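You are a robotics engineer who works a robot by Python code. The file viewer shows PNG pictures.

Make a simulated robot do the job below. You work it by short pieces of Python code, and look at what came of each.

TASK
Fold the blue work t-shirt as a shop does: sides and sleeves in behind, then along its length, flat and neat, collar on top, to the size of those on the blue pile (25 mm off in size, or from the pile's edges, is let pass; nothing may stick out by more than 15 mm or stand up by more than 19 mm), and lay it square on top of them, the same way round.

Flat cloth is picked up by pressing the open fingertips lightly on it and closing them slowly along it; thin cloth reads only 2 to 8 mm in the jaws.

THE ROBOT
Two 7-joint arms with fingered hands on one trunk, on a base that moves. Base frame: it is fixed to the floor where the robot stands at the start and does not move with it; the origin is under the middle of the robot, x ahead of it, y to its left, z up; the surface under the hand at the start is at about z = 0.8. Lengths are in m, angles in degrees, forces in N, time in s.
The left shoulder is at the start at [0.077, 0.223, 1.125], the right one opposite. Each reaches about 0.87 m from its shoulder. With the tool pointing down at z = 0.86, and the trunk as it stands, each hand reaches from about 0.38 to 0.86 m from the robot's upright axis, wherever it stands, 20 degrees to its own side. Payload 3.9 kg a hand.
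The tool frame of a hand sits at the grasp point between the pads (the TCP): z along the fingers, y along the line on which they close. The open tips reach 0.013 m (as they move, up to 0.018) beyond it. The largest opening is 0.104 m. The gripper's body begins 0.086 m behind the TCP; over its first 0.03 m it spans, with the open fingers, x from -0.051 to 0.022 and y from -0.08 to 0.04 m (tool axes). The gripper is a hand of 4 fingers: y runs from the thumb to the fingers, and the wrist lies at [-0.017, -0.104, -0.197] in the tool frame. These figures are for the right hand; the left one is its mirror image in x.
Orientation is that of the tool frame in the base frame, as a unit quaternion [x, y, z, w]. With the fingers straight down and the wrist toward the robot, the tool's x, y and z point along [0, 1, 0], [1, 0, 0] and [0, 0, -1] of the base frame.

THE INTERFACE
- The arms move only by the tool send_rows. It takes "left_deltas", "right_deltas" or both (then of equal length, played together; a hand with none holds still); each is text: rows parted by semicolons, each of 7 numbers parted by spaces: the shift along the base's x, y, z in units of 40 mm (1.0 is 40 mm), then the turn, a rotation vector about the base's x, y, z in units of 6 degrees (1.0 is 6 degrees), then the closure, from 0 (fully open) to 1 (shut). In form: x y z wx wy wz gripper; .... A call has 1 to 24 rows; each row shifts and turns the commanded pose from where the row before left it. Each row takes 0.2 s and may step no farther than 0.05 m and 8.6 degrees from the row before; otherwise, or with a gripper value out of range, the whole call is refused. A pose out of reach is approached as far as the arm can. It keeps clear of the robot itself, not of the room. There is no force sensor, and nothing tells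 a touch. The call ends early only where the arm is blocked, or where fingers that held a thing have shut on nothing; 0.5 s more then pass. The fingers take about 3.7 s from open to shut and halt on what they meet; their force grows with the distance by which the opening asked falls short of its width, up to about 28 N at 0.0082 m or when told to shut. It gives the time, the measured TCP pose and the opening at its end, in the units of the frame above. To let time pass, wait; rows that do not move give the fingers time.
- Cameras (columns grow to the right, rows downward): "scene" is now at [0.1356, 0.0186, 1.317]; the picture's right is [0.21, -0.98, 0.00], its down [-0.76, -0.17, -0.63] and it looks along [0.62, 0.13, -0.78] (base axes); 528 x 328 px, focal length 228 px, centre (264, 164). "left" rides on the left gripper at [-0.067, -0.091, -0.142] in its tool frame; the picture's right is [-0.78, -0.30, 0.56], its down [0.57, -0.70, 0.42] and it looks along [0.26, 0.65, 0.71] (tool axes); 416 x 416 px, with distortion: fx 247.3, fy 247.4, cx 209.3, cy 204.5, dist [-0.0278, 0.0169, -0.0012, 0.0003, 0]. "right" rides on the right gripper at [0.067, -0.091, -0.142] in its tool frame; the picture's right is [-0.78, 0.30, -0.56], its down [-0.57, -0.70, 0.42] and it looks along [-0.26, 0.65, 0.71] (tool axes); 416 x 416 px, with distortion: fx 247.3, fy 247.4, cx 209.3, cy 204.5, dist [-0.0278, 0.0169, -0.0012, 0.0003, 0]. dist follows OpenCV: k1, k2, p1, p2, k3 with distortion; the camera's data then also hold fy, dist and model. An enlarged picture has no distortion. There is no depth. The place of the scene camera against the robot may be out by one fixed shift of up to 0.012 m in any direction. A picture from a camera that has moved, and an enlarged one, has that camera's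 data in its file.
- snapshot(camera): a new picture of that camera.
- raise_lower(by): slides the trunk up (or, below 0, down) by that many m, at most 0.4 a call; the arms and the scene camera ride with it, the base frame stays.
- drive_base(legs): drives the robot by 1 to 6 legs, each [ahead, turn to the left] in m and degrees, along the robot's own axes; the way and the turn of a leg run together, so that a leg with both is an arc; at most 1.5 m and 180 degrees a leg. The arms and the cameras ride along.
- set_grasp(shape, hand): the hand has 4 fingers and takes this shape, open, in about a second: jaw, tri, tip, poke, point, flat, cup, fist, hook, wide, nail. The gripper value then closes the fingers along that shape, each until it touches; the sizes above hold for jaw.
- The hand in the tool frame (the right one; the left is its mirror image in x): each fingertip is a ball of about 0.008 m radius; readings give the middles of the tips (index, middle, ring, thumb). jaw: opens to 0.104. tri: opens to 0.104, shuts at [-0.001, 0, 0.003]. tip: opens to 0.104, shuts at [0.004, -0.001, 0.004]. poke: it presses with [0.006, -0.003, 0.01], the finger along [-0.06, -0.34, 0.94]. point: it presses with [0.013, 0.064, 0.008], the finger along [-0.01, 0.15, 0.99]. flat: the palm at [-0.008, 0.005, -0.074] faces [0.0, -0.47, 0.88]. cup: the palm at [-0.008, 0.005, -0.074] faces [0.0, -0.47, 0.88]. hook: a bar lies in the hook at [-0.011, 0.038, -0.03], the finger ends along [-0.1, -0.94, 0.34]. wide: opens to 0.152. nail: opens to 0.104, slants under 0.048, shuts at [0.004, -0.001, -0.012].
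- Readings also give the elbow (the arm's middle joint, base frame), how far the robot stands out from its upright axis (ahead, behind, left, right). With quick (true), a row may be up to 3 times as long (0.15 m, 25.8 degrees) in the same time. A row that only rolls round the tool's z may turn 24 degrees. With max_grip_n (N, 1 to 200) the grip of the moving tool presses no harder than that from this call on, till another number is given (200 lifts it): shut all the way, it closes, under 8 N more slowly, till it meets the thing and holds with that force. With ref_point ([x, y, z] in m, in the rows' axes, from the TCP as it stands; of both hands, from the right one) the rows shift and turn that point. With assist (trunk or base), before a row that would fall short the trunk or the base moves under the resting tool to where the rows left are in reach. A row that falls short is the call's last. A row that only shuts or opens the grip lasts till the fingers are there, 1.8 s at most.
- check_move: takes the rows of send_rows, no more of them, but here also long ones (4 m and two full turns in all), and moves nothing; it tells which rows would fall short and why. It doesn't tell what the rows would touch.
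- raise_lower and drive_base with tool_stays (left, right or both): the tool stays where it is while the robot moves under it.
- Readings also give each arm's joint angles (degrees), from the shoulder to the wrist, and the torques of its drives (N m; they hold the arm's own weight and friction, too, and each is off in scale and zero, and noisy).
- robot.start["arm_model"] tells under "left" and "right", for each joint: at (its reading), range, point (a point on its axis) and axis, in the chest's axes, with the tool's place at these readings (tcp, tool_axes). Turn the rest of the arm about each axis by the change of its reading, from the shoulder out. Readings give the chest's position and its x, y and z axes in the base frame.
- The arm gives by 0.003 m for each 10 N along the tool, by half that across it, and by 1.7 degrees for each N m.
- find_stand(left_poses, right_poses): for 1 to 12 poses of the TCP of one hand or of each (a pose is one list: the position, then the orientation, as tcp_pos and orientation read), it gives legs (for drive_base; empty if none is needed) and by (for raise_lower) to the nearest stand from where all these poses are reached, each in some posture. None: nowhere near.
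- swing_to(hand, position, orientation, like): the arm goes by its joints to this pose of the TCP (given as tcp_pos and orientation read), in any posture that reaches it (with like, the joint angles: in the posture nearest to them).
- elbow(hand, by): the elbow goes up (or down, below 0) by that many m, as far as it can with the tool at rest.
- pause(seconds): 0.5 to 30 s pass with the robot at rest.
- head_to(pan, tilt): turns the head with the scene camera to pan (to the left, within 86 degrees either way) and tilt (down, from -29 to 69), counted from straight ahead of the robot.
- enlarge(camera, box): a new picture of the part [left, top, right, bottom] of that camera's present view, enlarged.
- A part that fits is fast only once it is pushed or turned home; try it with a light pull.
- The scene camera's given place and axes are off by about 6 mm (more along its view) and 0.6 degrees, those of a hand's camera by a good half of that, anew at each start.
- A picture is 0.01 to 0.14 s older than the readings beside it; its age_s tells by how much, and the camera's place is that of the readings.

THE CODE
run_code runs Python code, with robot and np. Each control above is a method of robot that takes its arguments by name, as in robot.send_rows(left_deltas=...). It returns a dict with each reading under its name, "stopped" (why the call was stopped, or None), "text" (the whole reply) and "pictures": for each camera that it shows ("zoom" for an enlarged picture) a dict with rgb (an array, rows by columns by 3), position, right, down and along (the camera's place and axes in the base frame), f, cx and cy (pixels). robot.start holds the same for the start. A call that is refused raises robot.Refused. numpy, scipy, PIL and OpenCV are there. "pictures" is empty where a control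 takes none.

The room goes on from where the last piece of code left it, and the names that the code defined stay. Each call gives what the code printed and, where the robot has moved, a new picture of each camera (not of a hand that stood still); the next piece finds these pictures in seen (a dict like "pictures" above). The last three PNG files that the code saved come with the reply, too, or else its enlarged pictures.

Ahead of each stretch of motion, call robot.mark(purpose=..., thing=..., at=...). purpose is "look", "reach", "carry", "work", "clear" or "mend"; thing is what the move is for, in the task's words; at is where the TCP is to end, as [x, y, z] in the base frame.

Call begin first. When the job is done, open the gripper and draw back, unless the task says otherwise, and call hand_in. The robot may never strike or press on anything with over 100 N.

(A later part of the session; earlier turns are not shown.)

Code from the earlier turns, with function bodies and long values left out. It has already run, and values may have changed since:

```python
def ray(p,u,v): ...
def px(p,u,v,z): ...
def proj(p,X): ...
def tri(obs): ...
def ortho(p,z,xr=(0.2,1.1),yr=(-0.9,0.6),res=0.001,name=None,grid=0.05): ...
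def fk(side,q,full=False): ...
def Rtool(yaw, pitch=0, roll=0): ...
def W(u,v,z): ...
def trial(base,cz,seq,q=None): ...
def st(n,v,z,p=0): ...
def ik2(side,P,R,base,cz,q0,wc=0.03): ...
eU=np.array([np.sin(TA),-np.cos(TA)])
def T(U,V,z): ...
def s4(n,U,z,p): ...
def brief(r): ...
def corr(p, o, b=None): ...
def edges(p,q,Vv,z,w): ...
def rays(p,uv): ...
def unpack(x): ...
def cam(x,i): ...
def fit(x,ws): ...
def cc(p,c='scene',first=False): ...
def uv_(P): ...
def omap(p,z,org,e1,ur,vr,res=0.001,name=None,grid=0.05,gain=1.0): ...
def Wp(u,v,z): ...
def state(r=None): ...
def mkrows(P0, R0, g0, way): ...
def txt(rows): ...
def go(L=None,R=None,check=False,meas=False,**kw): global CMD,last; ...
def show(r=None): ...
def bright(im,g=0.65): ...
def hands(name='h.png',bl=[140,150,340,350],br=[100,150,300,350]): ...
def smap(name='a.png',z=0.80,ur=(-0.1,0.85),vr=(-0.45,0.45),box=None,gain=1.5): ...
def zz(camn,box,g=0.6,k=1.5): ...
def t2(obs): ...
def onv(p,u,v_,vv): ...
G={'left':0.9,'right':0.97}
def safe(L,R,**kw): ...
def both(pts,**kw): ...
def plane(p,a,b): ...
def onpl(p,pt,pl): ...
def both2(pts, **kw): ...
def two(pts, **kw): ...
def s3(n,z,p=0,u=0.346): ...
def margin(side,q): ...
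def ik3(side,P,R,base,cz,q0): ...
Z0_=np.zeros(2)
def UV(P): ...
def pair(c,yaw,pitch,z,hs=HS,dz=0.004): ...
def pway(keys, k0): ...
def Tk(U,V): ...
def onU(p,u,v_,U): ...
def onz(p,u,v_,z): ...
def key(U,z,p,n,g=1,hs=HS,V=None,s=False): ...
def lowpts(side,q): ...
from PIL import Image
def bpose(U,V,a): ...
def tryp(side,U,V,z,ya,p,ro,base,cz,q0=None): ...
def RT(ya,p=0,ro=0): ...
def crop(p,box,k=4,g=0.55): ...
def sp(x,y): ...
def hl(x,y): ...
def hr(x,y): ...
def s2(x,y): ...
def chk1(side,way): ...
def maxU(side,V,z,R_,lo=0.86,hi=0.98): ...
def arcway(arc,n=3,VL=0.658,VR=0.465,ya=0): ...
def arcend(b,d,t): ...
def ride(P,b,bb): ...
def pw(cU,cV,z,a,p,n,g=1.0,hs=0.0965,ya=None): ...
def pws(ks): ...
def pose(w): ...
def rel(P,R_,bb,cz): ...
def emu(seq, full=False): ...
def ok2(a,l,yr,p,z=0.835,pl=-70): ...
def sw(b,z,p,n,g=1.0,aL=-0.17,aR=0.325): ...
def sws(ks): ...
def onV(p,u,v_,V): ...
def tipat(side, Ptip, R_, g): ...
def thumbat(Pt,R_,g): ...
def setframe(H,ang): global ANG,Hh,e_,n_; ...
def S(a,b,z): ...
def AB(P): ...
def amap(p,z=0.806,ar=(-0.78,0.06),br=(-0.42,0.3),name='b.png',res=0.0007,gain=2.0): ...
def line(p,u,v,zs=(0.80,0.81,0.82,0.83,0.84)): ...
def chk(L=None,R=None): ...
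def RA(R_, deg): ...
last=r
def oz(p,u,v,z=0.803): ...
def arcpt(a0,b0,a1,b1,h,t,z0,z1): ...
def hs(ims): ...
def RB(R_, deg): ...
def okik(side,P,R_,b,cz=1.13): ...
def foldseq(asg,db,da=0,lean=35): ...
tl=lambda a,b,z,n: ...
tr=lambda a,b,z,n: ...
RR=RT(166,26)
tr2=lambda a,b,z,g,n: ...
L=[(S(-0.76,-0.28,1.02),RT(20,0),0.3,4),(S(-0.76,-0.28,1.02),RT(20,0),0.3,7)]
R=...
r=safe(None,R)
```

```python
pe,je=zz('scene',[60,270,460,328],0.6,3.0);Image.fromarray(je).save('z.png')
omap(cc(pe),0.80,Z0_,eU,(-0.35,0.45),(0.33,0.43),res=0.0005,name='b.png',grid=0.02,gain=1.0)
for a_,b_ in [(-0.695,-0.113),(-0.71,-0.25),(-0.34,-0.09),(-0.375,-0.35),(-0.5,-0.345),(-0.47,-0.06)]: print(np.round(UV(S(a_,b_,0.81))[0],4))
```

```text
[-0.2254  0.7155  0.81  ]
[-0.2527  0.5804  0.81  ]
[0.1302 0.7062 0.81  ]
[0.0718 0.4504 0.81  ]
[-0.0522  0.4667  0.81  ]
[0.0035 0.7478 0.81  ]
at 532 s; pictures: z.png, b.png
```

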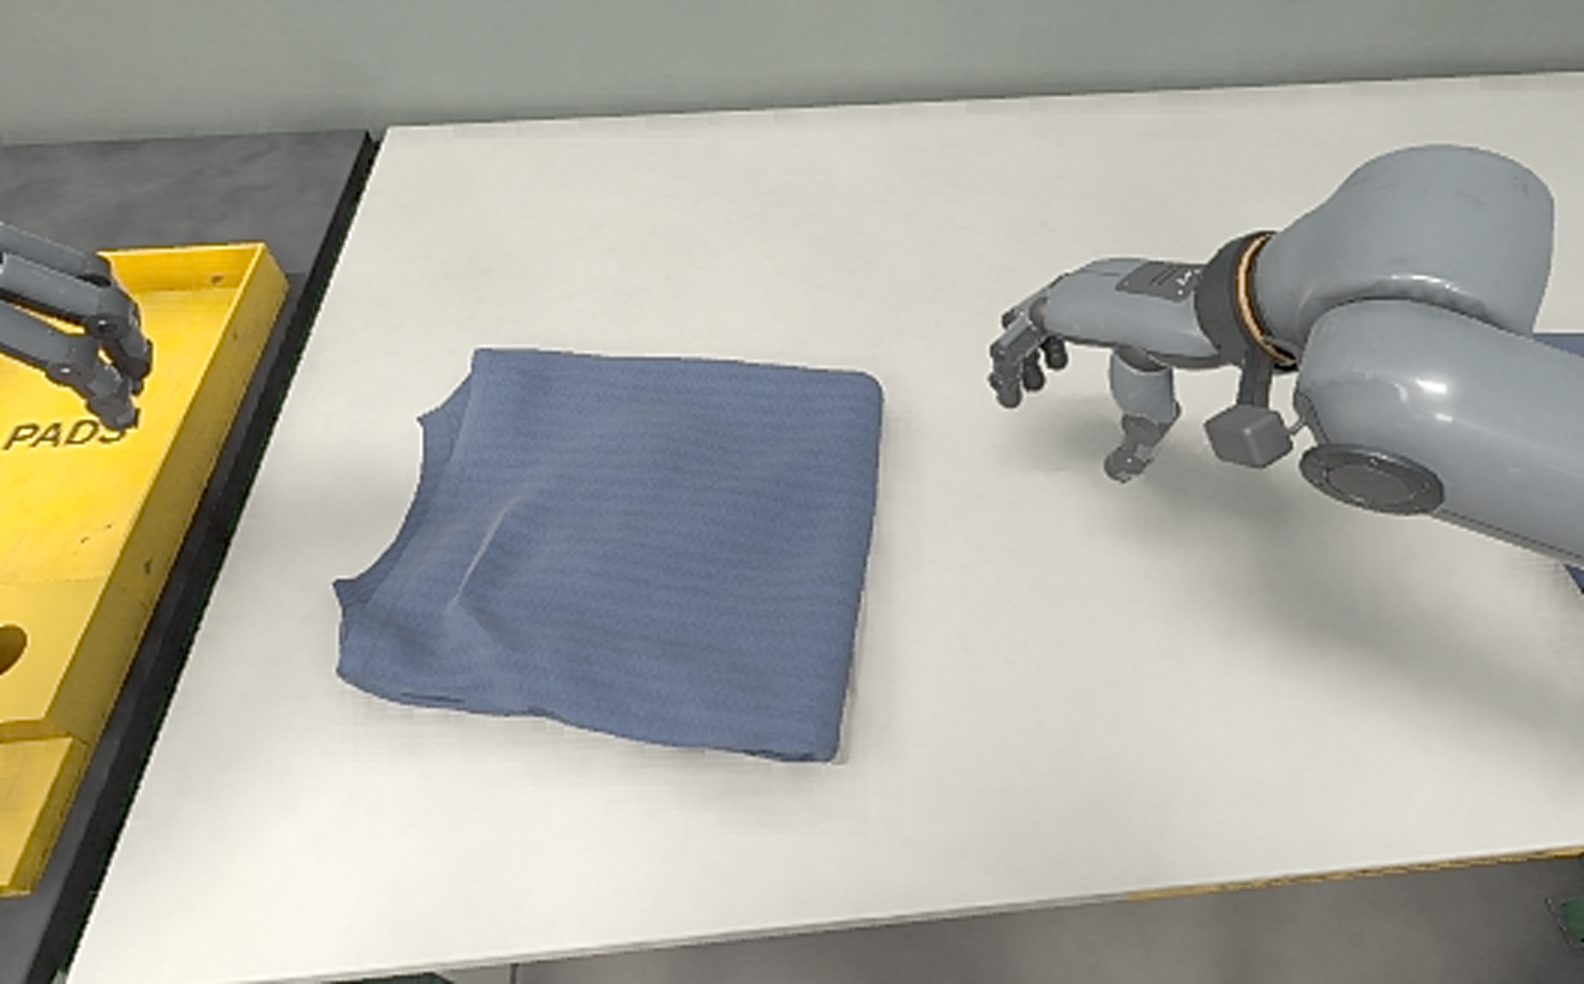

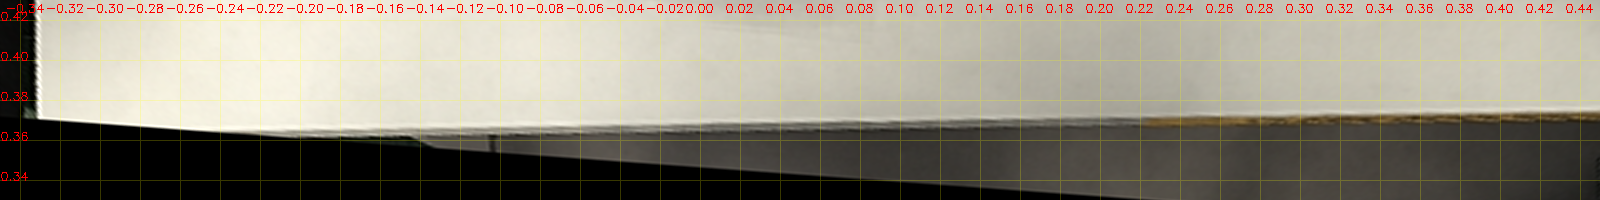

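```python
def PK(c,ang,p,q,z):
    t=np.radians(ang);return T(c[0]+p*np.cos(t)-q*np.sin(t),c[1]+p*np.sin(t)+q*np.cos(t),z)
C0=np.array([-0.0675,0.613]);A0=-11.6
def slidepose(c,ang,z=0.8245): return (PK(c,ang,-0.052,-0.085,z),RT(ang)),(PK(c,ang,0.112,-0.075,z),RT(ang+90))
b0=tuple(last['robot x, y, heading'])
for d in (0.16,0.22,0.28):
    b=arcend(b0,-d,0)
    seq=[((T(-0.28,0.5,1.0),RT(15)),(T(0.2,0.5,0.93),RT(110))),slidepose(C0,A0,0.88),slidepose(C0,A0)]
    for s in (0.25,0.5,0.75,1): seq.append(slidepose(C0+np.array([0.06,-0.02])*s,A0+(91-A0)*s))
    seq+= [slidepose((-0.0075,0.53),91),slidepose((-0.0075,0.476),91),slidepose((-0.0075,0.476),91,0.88)]
    print(d,UV(np.array([[b[0],b[1],0]])),emu([(b,1.164,l,r_) for l,r_ in seq]))
    for pit in (50,65):
        sq=seq[-1:]+[((T(-0.10,0.33,0.88),RT(80,30)),(T(0.1,0.36,0.9),RT(120,25))),((T(-0.105,0.31,0.81),RT(78,pit)),(T(0.09,0.31,0.81),RT(102,pit))),((T(-0.105,0.345,0.795),RT(78,pit)),(T(0.09,0.345,0.795),RT(102,pit))),((T(-0.105,0.42,0.95),RT(78,35)),(T(0.09,0.42,0.95),RT(102,35))),((T(-0.105,0.52,1.15),RT(78,20)),(T(0.09,0.52,1.15),RT(102,20))),((T(-0.105,0.5,1.22),RT(78,20)),(T(0.09,0.5,1.22),RT(102,20)))]
        print('   ',pit,emu([(b,1.164,l,r_) for l,r_ in sq]))
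```

```text
0.16 [[ 0.0144 -0.016   0.    ]] right hand would fall short: row 7, 8 (row 7: the arm is stretched; short by 0.025 m and 14.0 degrees; another posture of the arm reaches the last pose; with assist the r
    50 left hand would fall short: row 1, 2, 3, 4, 5, 6, 7 (row 1: joint 1, 4 at its end (1 is at the shoulder); short by 0.305 m and 51.0 degrees; another posture of the arm re
right hand would fall short: row 2 (row 2: joint 3, 4 at its end (1 is at the shoulder); short by 0.007 m and 2.0 degrees; another posture of the arm reaches the last pos
    65 left hand would fall short: row 1, 2, 3, 4, 5, 6, 7 (row 1: joint 1, 4 at its end (1 is at the shoulder); short by 0.305 m and 51.0 degrees; another posture of the arm re
right hand would fall short: row 2, 5 (row 2: joint 3, 4 at its end (1 is at the shoulder); short by 0.007 m and 2.0 degrees; another posture of the arm reaches the last 
0.22 [[ 0.0092 -0.0758  0.    ]] right hand would fall short: row 6, 7, 8, 9 (row 6: the arm is stretched; short by 0.011 m and 5.0 degrees; another posture of the arm reaches the last pose; with assist 
    50 left hand would fall short: row 1, 2, 3, 4, 5 (row 1: joint 1, 2 at its end (1 is at the shoulder); short by 0.125 m and 20.0 degrees; another posture of the arm reaches 
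    65 left hand would fall short: row 1, 2, 3, 4, 5 (row 1: joint 1, 2 at its end (1 is at the shoulder); short by 0.125 m and 20.0 degrees; another posture of the arm reaches 
0.28 [[ 0.0041 -0.1356  0.    ]] right hand would fall short: row 6, 7, 8, 9, 10 (row 6: the arm is stretched; short by 0.044 m and 22.0 degrees; no clear posture reaches the last pose from here; it does
    50 right hand would fall short: row 1 (row 1: the arm is stretched; short by 0.029 m and 5.0 degrees; another posture of the arm reaches the last pose; with assist the robot
    65 right hand would fall short: row 1, 5, 6, 7 (row 1: the arm is stretched; short by 0.029 m and 5.0 degrees; another posture of the arm reaches the last pose; with assist
at 532 s; pictures: scene
```

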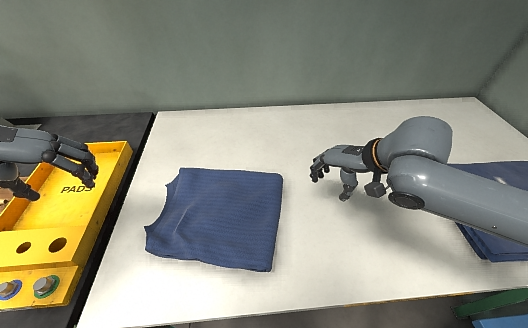

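```python
robot.mark(purpose='reach',thing='folded blue work t-shirt',at=list(map(float,slidepose(C0,A0)[0][0])))
r=robot.drive_base(legs=[[-0.15,0]]);last=r;CMD=state();print(r['stopped'],r['robot x, y, heading'],UV(np.array([[*r['robot x, y, heading'][:2],0]])))
def rotway(n=12):
    out=[]
    for s in np.linspace(0,1,n+1)[1:]:
        out.append(slidepose(C0+np.array([0.05,-0.04])*s,A0+(91-A0)*s))
    return out
b=tuple(last['robot x, y, heading'])
seq=[slidepose(C0,A0,0.9),slidepose(C0,A0)]+rotway(4)+[slidepose((-0.0175,0.53),91),slidepose((-0.0175,0.476),91),slidepose((-0.0175,0.476),91,0.86)]
print(emu([(b,last['chest position'][2],l,r_) for l,r_ in seq],full=True))
```

```text
None [0.0016, -0.0123, 12.2] [[ 0.0122 -0.0021  0.    ]]
right hand would fall short: row 6 (row 6: the arm is stretched; short by 0.009 m and 5.0 degrees; another posture of the arm reaches the last pose; with assist the robot looks for a place from which the rows are in reach)
at 534 s; pictures: scene, right, left
```

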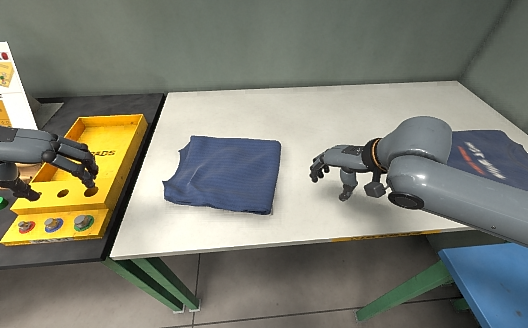

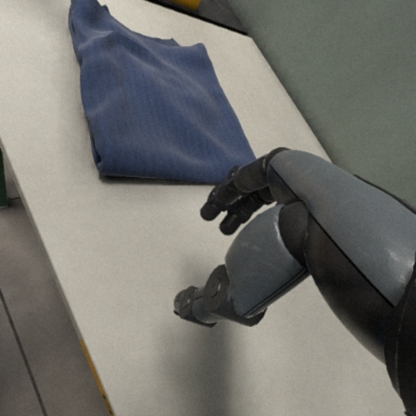

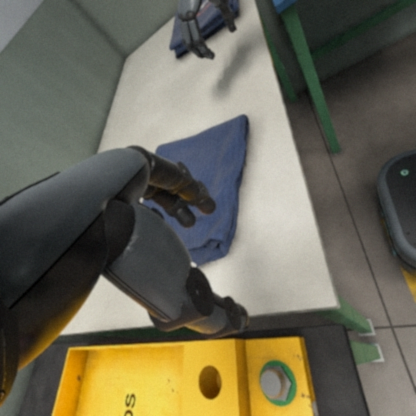

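```python
pk,jk=zz('scene',[140,120,320,245],0.5,2.6)
omap(cc(pk),0.812,Z0_,eU,(-0.32,0.2),(0.33,0.82),res=0.0005,name='b.png',gain=2.0)
pp,jp=zz('scene',[420,115,528,200],0.5,2.6);Image.fromarray(jp).save('z.png')
```

```text
at 534 s; pictures: b.png, z.png
```

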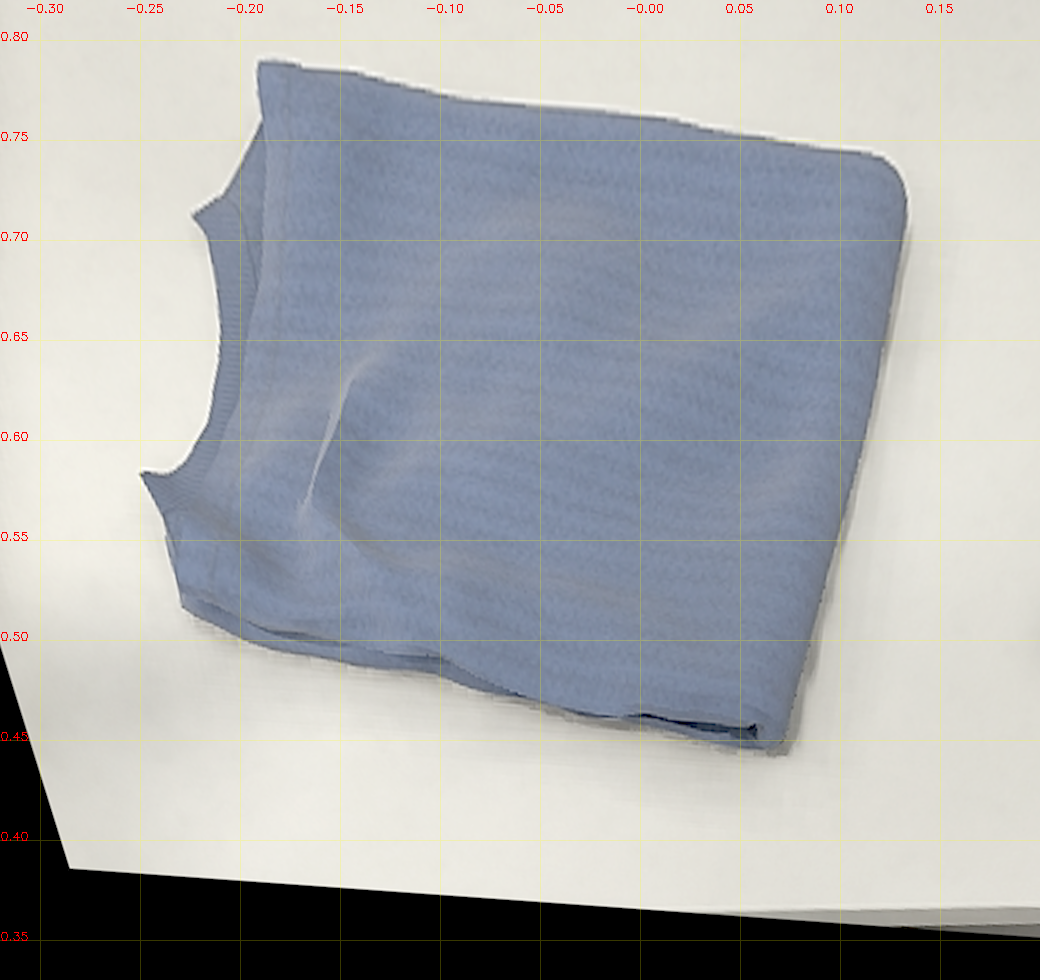

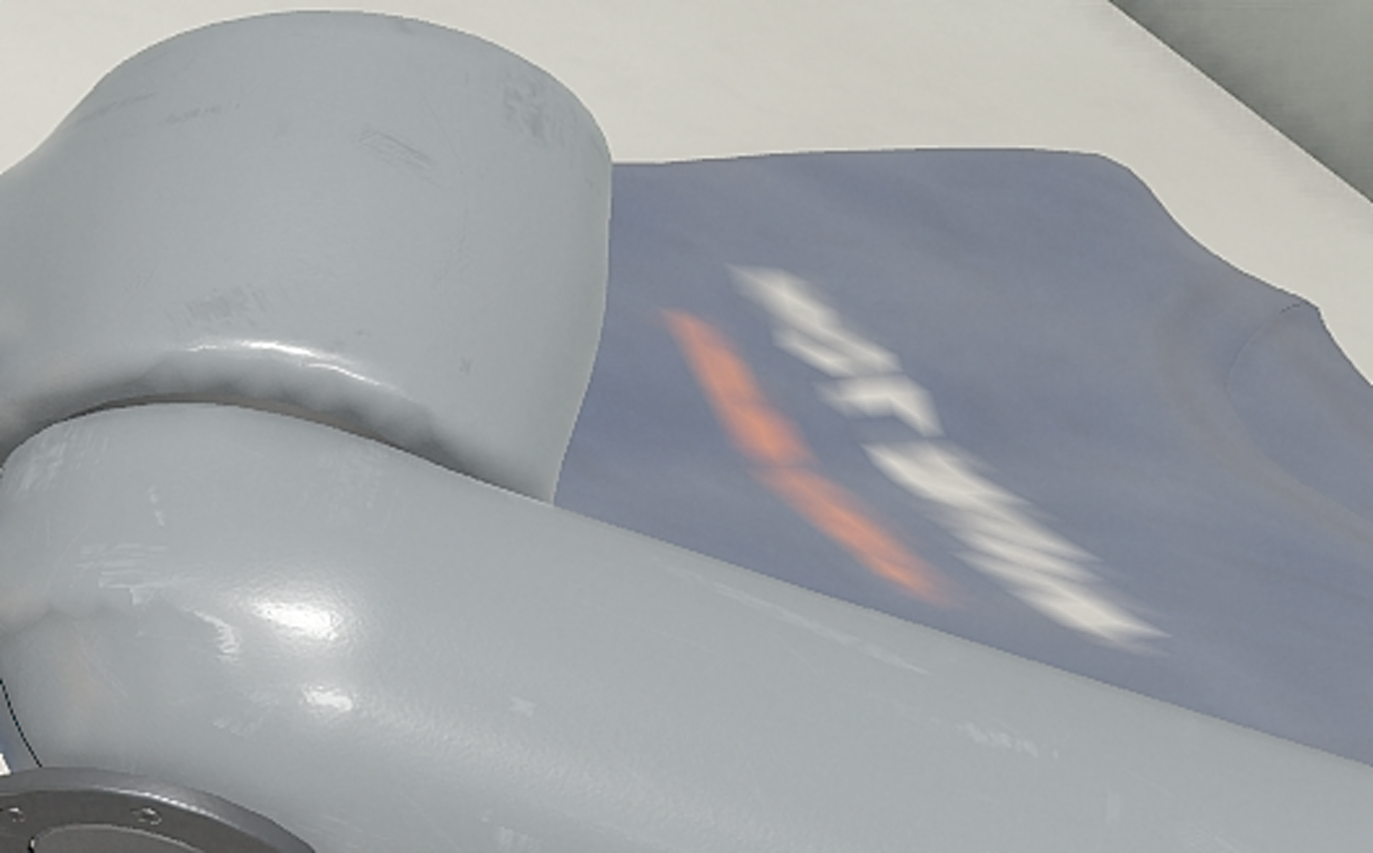

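```python
def sp(c,ang,zl,zr): return (PK(c,ang,-0.05,-0.082,zl),RT(ang)),(PK(c,ang,0.112,-0.078,zr),RT(ang+90))
l1,r1=sp(C0,A0,0.875,0.875);l2,r2=sp(C0,A0,0.845,0.85);l3,r3=sp(C0,A0,0.8185,0.8235)
L=[(*l1,0.45,8),(*l2,0.44,2),(*l3,0.42,4)];R=[(*r1,0.62,8),(*r2,0.61,2),(*r3,0.59,4)]
r=safe(L,R)
if r:
    pk,jk=zz('scene',[140,110,320,245],0.5,2.6);Image.fromarray(jk).save('z.png')
    a,b=hands('h.png',bl=[100,100,400,400],br=[20,100,320,400])
```

```text
left uv [ 0.135  -0.1435] z 0.8203 err [-1.3 -0.4  1.8] [-0.1 -0.3  0.1] w 0.0588 q [27.6, 45.4, -24.2, 97.3, 86.6, -85.5, -63.5] tq [12.61, 6.23, 6.58, 4.78, -0.22, 0.22, 0.03]
   tips [[-0.0093, 0.038, 0.004], [0.0113, 0.037, 0.0047], [0.0329, 0.0385, 0.0002], [0.0007, -0.038, 0.0025]] tip z [0.8163 0.8158 0.8204 0.8177]
right uv [ 0.2903 -0.1899] z 0.8256 err [-0.5 -0.4  2.1] [-0.1 -0.1  0.1] w 0.042 q [43.1, 26.1, -68.4, 107.8, 12.0, -92.3, 86.1] tq [13.25, -0.49, 7.72, 3.83, -0.94, 0.09, 0.09]
   tips [[0.0094, 0.0285, 0.0039], [-0.0101, 0.029, 0.0027], [-0.0322, 0.0291, 0.0], [0.0, -0.0289, 0.0031]] tip z [0.8217 0.823  0.8257 0.8225]
t 536.8 chest [0.0009, -0.0143, 1.1644] [0.0016, -0.0123, 12.2]
at 537 s; pictures: scene, right, left, z.png, h.png
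```

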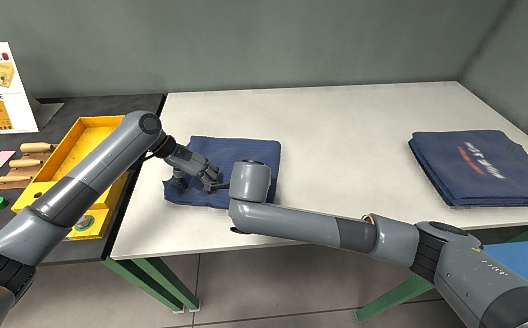

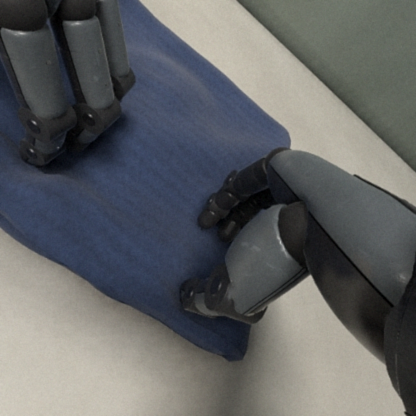

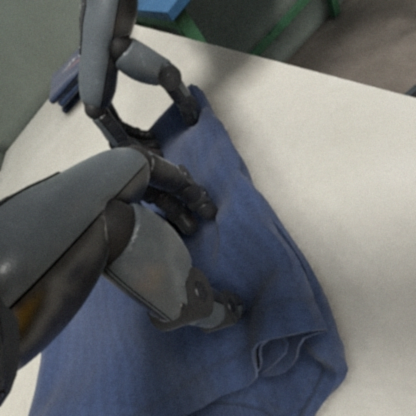

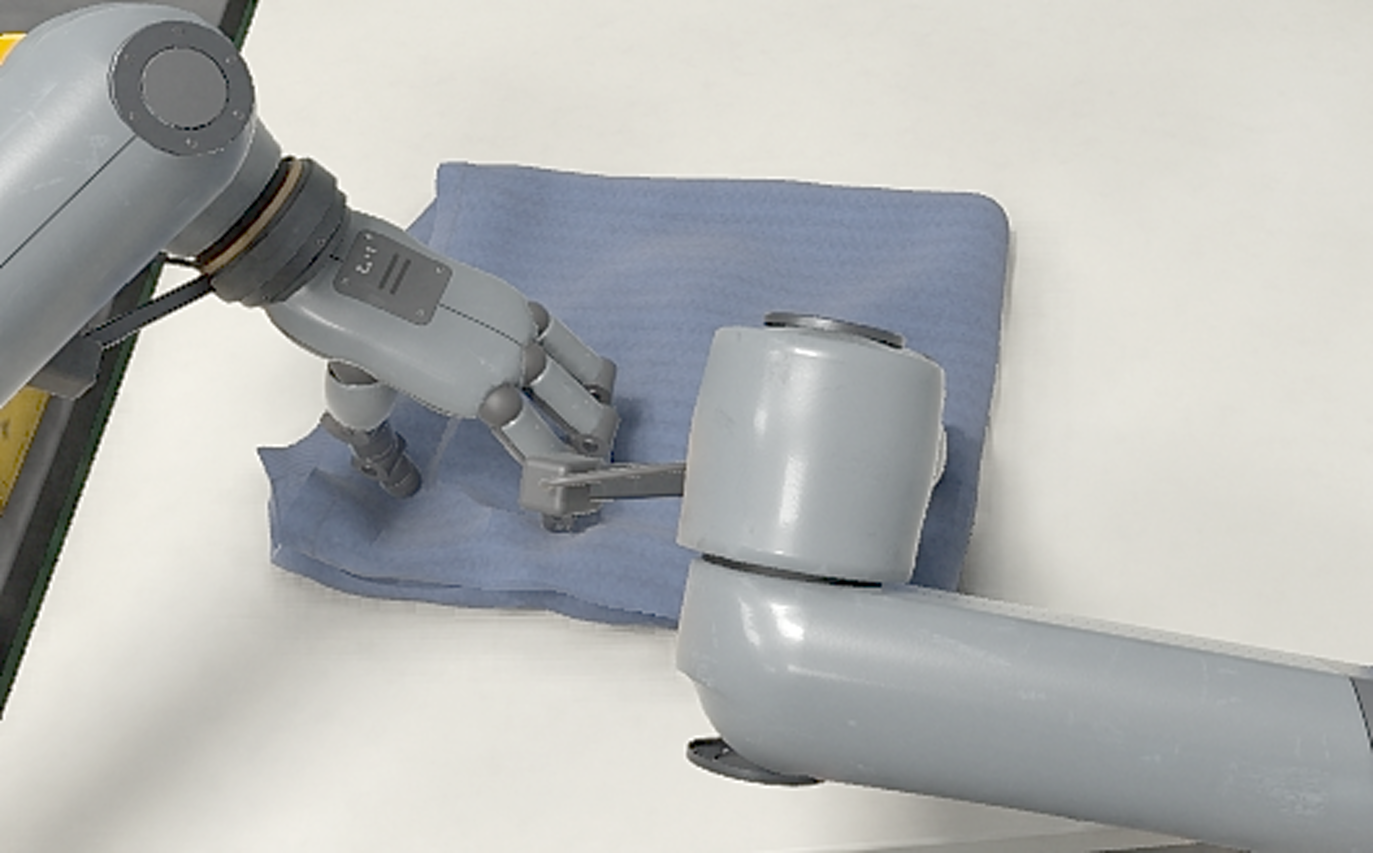

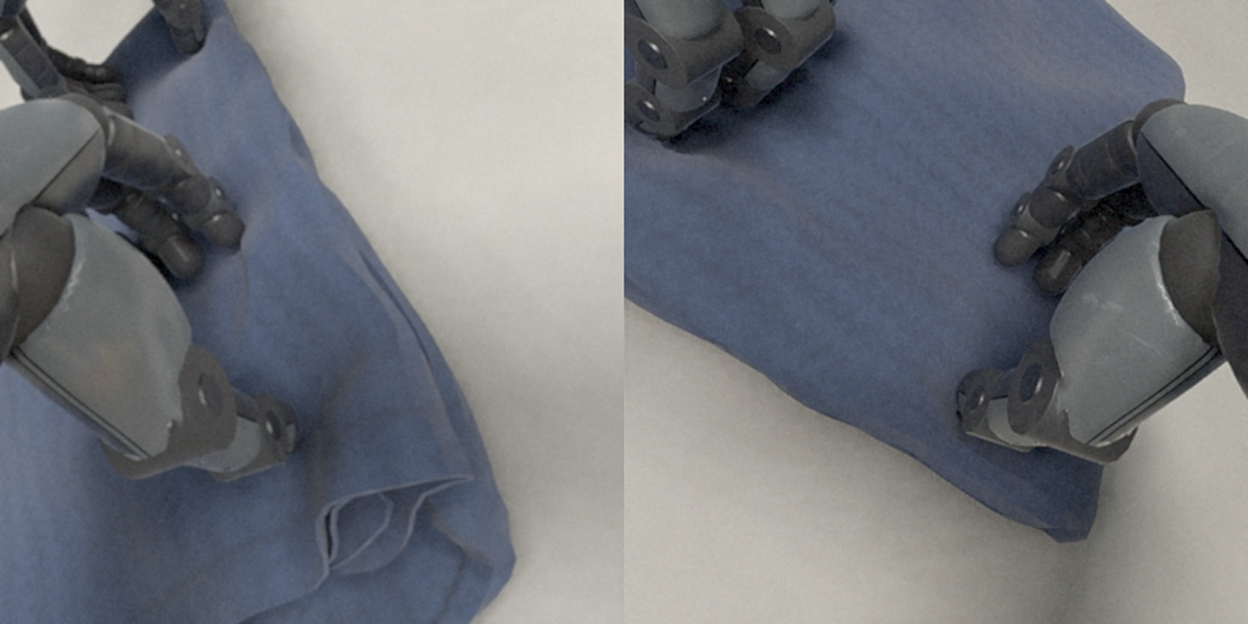

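```python
def cs(s): return C0+np.array([0.05*s,-0.06*s*s]),A0+(91-A0)*s
def turnrows(s0,s1,n,gl0,gl1,gr0,gr1):
    L=[];R=[]
    for i in range(1,n+1):
        t=i/n;s=s0+(s1-s0)*t;c,ang=cs(s);l,r_=sp(c,ang,0.8178+0.002*s,0.823)
        L.append((*l,gl0+(gl1-gl0)*t,1));R.append((*r_,gr0+(gr1-gr0)*t,1))
    return L,R
robot.mark(purpose='work',thing='folded blue work t-shirt, turned on the table',at=list(map(float,sp(*cs(1),0.82,0.823)[0][0])))
L,R=turnrows(0,0.36,8,0.42,0.405,0.59,0.575)
r=safe(L,R)
if r:
    pk,jk=zz('scene',[140,110,320,245],0.5,2.6);Image.fromarray(jk).save('z.png')
    omap(cc(pk),0.812,Z0_,eU,(-0.32,0.2),(0.33,0.85),res=0.0006,name='b.png',gain=2.0)
```

```text
left uv [ 0.2035 -0.1851] z 0.8206 err [-1.7 -0.1  2.1] [-0.1 -0.4  0.1] w 0.0652 q [15.1, 41.7, -28.5, 119.1, 54.6, -69.3, -14.3] tq [9.46, 3.36, 5.61, 6.51, -0.44, 0.64, -0.01]
   tips [[-0.0103, 0.0385, 0.0035], [0.0109, 0.0387, 0.0038], [0.033, 0.0393, 0.0], [-0.0002, -0.0421, 0.0025]] tip z [0.8173 0.8171 0.821  0.8179]
right uv [ 0.3562 -0.1289] z 0.8252 err [-0.9 -0.3  2.2] [-0.  -0.1  0. ] w 0.044 q [48.0, 42.9, -64.8, 104.1, 35.9, -57.2, 44.8] tq [14.41, 4.28, 9.56, 2.51, -1.05, 0.32, 0.09]
   tips [[0.0089, 0.0306, 0.0042], [-0.0116, 0.0298, 0.0039], [-0.0312, 0.0299, -0.0003], [-0.0003, -0.031, 0.0023]] tip z [0.821  0.8213 0.8256 0.8229]
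t 538.9 chest [0.001, -0.014, 1.1635] [0.0016, -0.0123, 12.1]
at 539 s; pictures: scene, right, left, z.png, b.png
```

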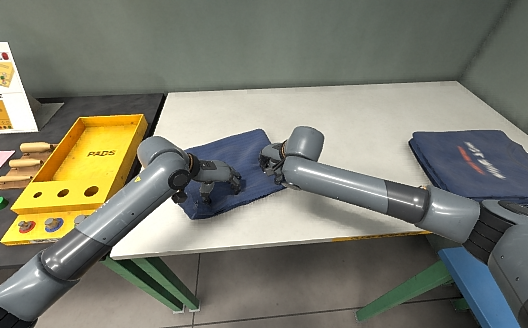

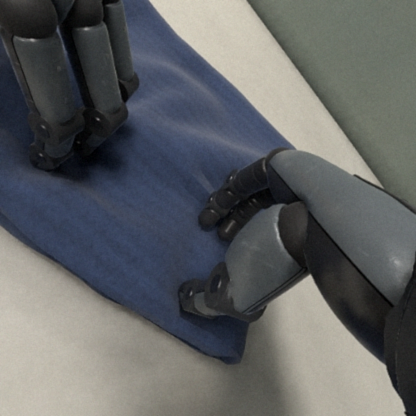

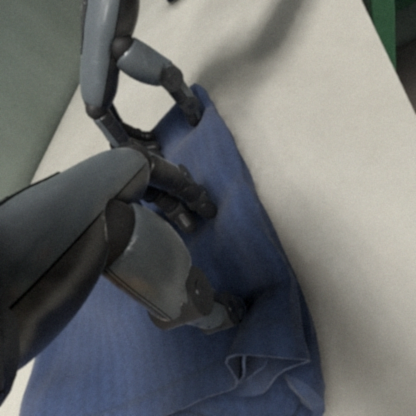

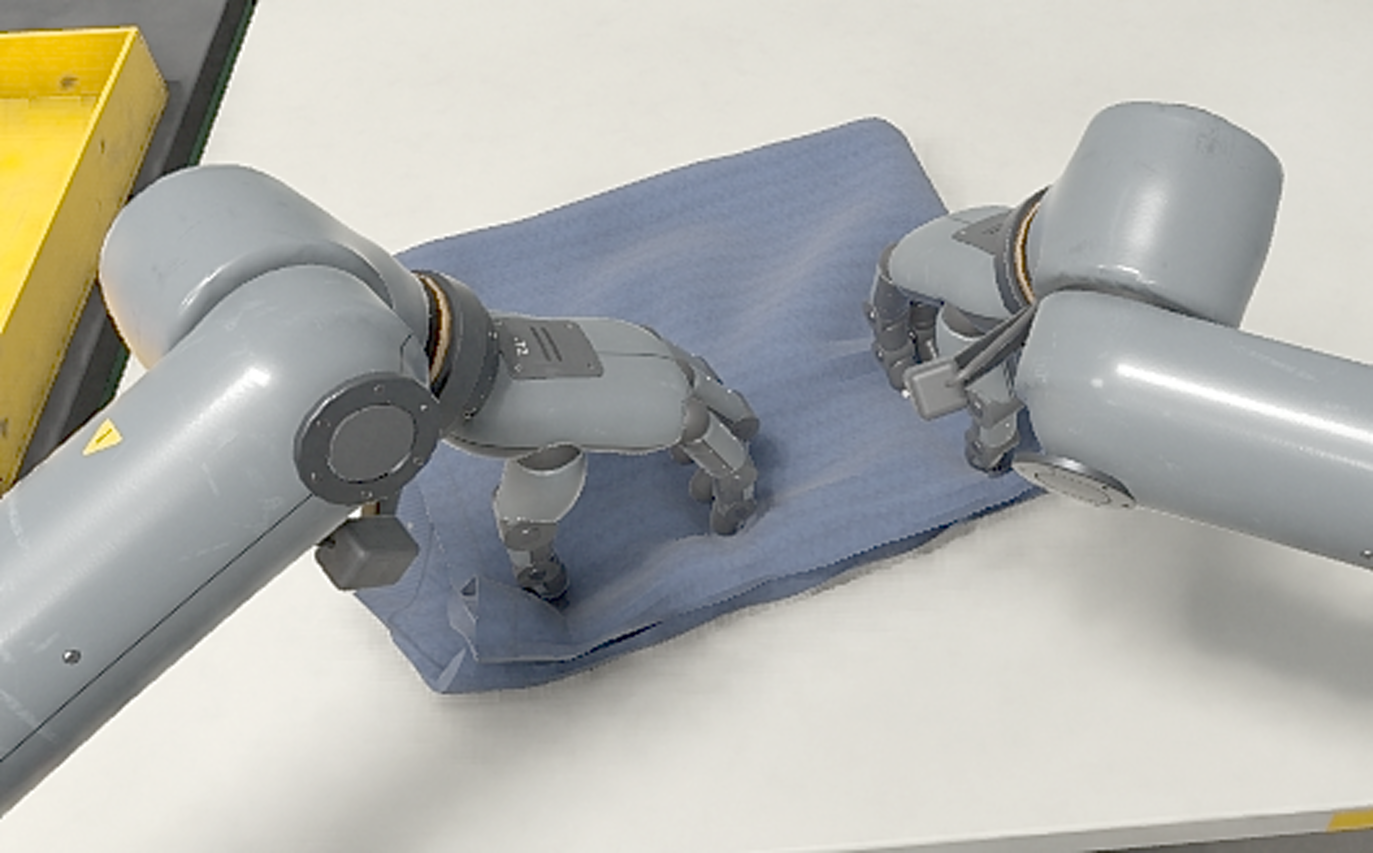

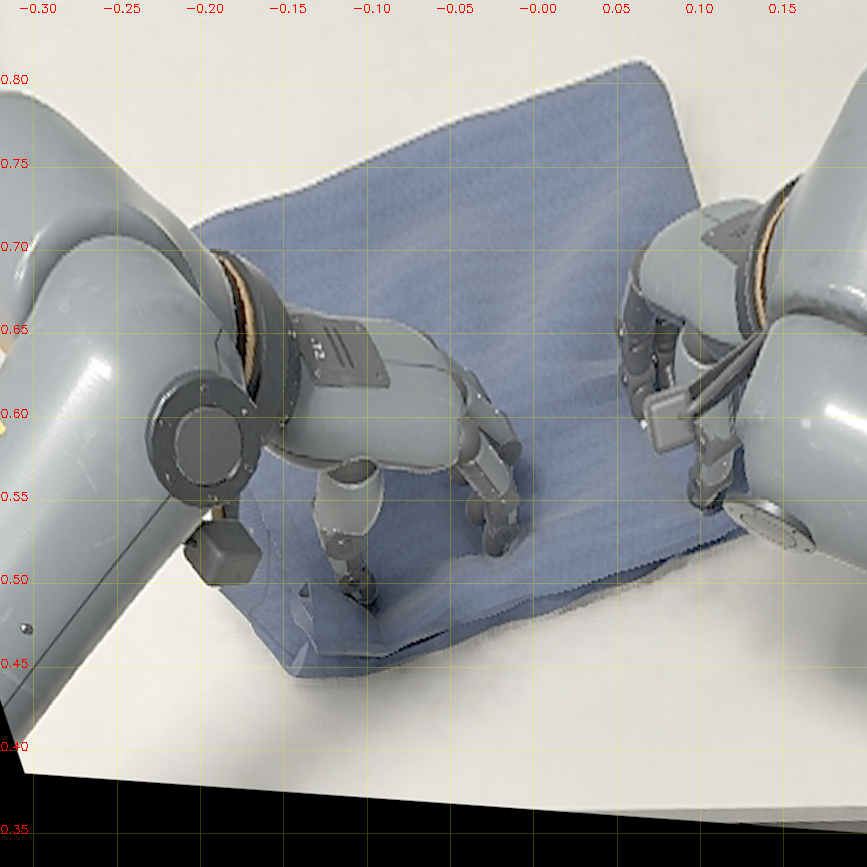

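```python
L,R=turnrows(0.36,0.74,9,0.38,0.37,0.575,0.565)
r=safe(L,R)
if r:
    pk,jk=zz('scene',[140,100,320,255],0.5,2.6)
    omap(cc(pk),0.812,Z0_,eU,(-0.3,0.24),(0.33,0.85),res=0.0006,name='b.png',gain=2.0)
    a,b=hands('h.png',bl=[0,0,416,416],br=[0,0,416,416])
```

```text
left uv [ 0.2844 -0.2049] z 0.8213 err [-1.3 -1.4  2. ] [-0.1 -0.2  0.1] w 0.0436 q [14.1, 22.6, -42.3, 118.3, 7.5, -79.2, 33.0] tq [9.32, -1.2, 3.5, 7.16, -0.77, 0.57, -0.02]
   tips [[-0.0088, 0.0293, 0.0043], [0.0111, 0.0328, 0.0029], [0.0319, 0.0307, 0.0011], [-0.002, -0.0223, 0.0018]] tip z [0.8171 0.8185 0.8203 0.8194]
right uv [ 0.368  -0.0653] z 0.8251 err [-0.6 -1.2  2.1] [-0.  -0.3  0.1] w 0.0464 q [61.5, 35.6, -63.0, 75.6, 86.1, -51.0, -26.6] tq [19.12, 3.61, 9.43, 1.28, -0.61, 0.58, 0.03]
   tips [[0.0097, 0.0312, 0.004], [-0.0116, 0.0314, 0.0046], [-0.0317, 0.0307, 0.0014], [0.0001, -0.0309, 0.0021]] tip z [0.8211 0.8206 0.8239 0.823 ]
t 542.0 chest [0.0011, -0.0141, 1.1635] [0.0016, -0.0123, 12.1]
at 543 s; pictures: scene, right, left, b.png, h.png
```

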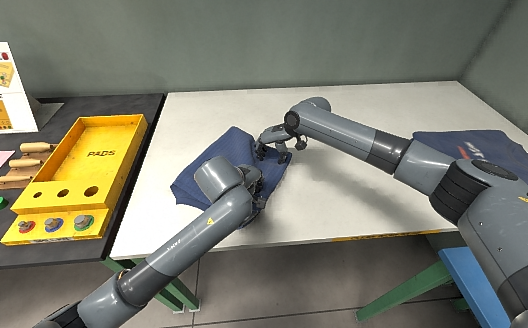

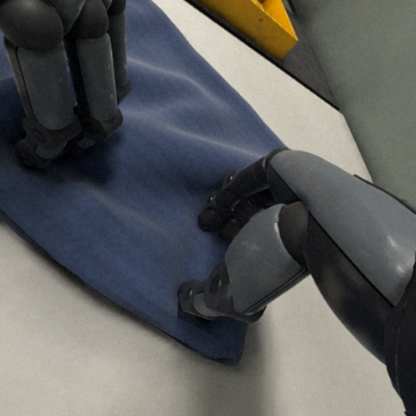

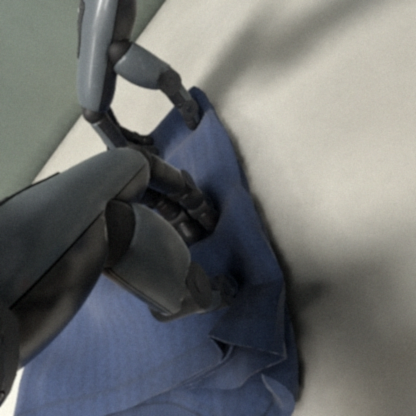

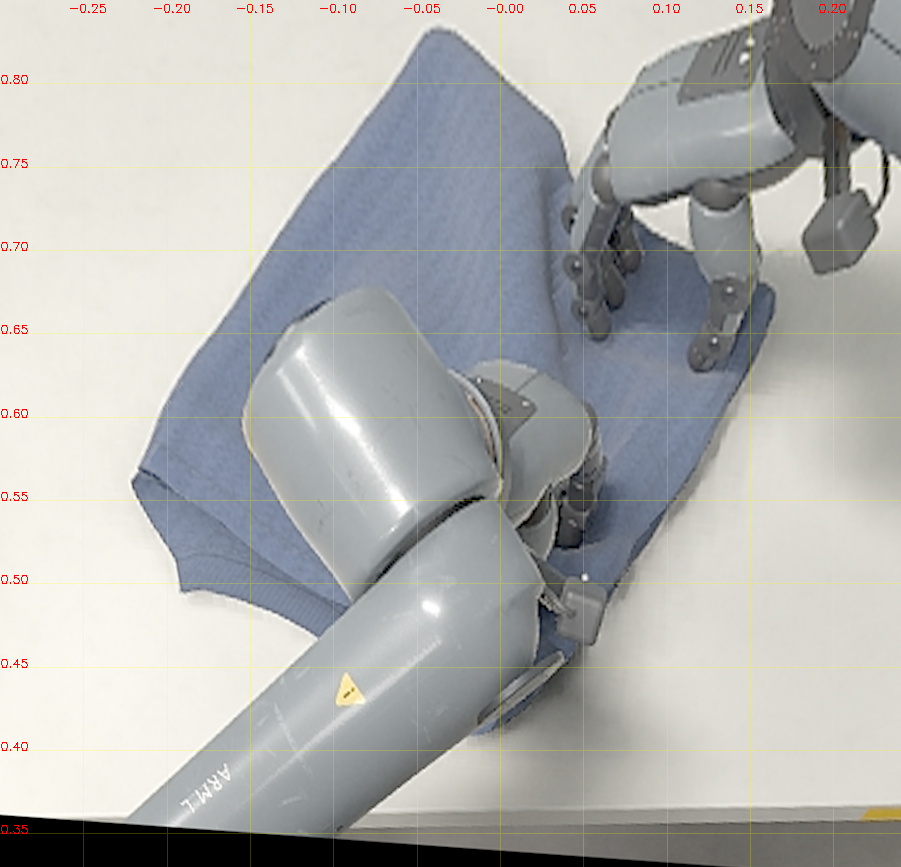

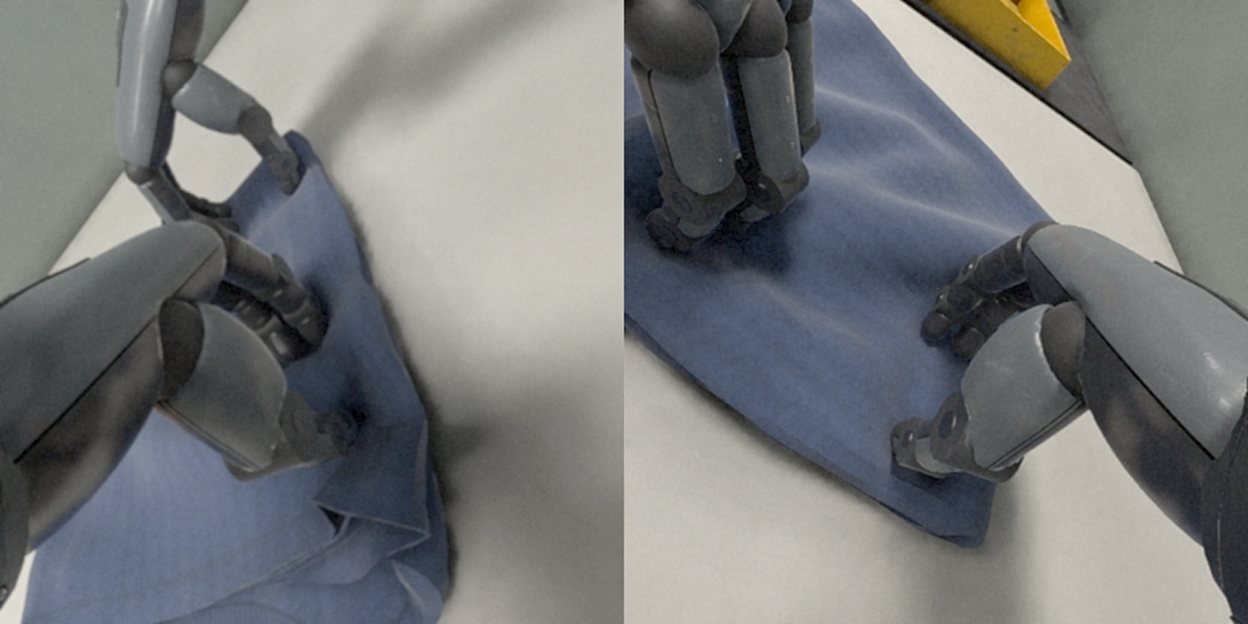

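```python
G['left']=0.58
c1,a1=cs(0.74)
O=UV(PK(c1,a1,0.24,-0.06,0))[0][:2]
def rot2(c,th):
    t=np.radians(th);M=np.array([[np.cos(t),-np.sin(t)],[np.sin(t),np.cos(t)]]);return O+M@(c-O)
L=[(*sp(c1,a1,0.8193,0.823)[0],0.37,4)];R=[(*sp(c1,a1,0.8193,0.823)[1],0.54,4)]
for i in range(1,10):
    th=31*i/9;l,r_=sp(rot2(c1,th),a1+th,0.8195,0.823);L.append((*l,0.37-0.004*i,1));R.append((*r_,0.54-0.003*i,1))
c2,a2=rot2(c1,31),a1+31;print(c2,a2,UV(np.array([L[-1][0],R[-1][0]])))
l,r_=sp(c2+[0,-0.07],a2,0.8195,0.823)
chk(L+[(*l,0.3,2)],R+[(*r_,0.5,2)])
```

```text
[0.0901 0.5259] 95.324 [[0.1764 0.4837 0.8195]
 [0.1574 0.6447 0.823 ]]
every row is in reach
left fingertips at the last pose, as now bent (base frame): [[0.475, -0.045, 0.816], [0.468, -0.026, 0.817], [0.456, -0.009, 0.819], [0.422, -0.057, 0.817]]
right fingertips at the last pose, as now bent (base frame): [[0.574, 0.041, 0.82], [0.593, 0.05, 0.819], [0.613, 0.057, 0.824], [0.607, -0.011, 0.821]]
at 543 s; pictures: scene
```

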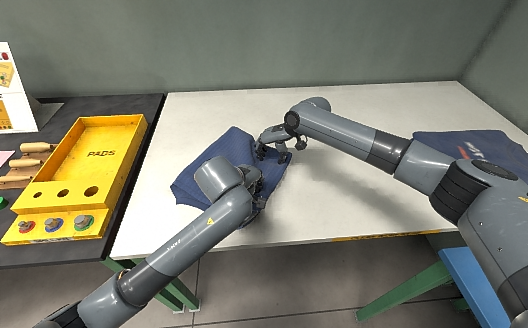

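```python
robot.mark(purpose='work',thing='folded blue work t-shirt, turned on the table',at=list(map(float,L[-1][0])))
r=safe(L,R)
if r:
    pk,jk=zz('scene',[160,100,340,265],0.5,2.6)
    omap(cc(pk),0.812,Z0_,eU,(-0.2,0.34),(0.28,0.8),res=0.0006,name='b.png',gain=2.0)
    a,b=hands('h.png',bl=[0,0,416,416],br=[0,0,416,416])
```

```text
left uv [0.8854 0.0317] z 0.8203 err [-1.3 -0.1  0.8] [-0.1 -0.2 -0.1] w 0.0596 q [34.9, 0.7, -61.7, 90.7, -5.9, -97.2, 79.2] tq [10.45, -4.2, 3.73, 6.61, -0.89, 0.24, -0.01]
   tips [[-0.0104, 0.0364, 0.0034], [0.0109, 0.0388, 0.0042], [0.0331, 0.0378, -0.0006], [0.0001, -0.0328, 0.0037]] tip z [0.817  0.8162 0.8209 0.8165]
right uv [0.886  0.1939] z 0.8244 err [-0.8 -0.6  1.4] [ 0.3  0.1 -0.1] w 0.05 q [66.4, 29.2, -56.1, 49.2, 105.4, -75.8, -77.3] tq [20.13, 5.64, 6.89, 1.97, -0.36, 0.04, 0.12]
   tips [[0.0103, 0.0331, 0.0051], [-0.0117, 0.0332, 0.0039], [-0.0317, 0.0339, 0.0001], [0.0001, -0.0338, 0.0025]] tip z [0.8195 0.8207 0.8245 0.8217]
t 547.1 chest [0.001, -0.0141, 1.1633] [0.0016, -0.0123, 12.1]
at 548 s; pictures: scene, right, left, b.png, h.png
```

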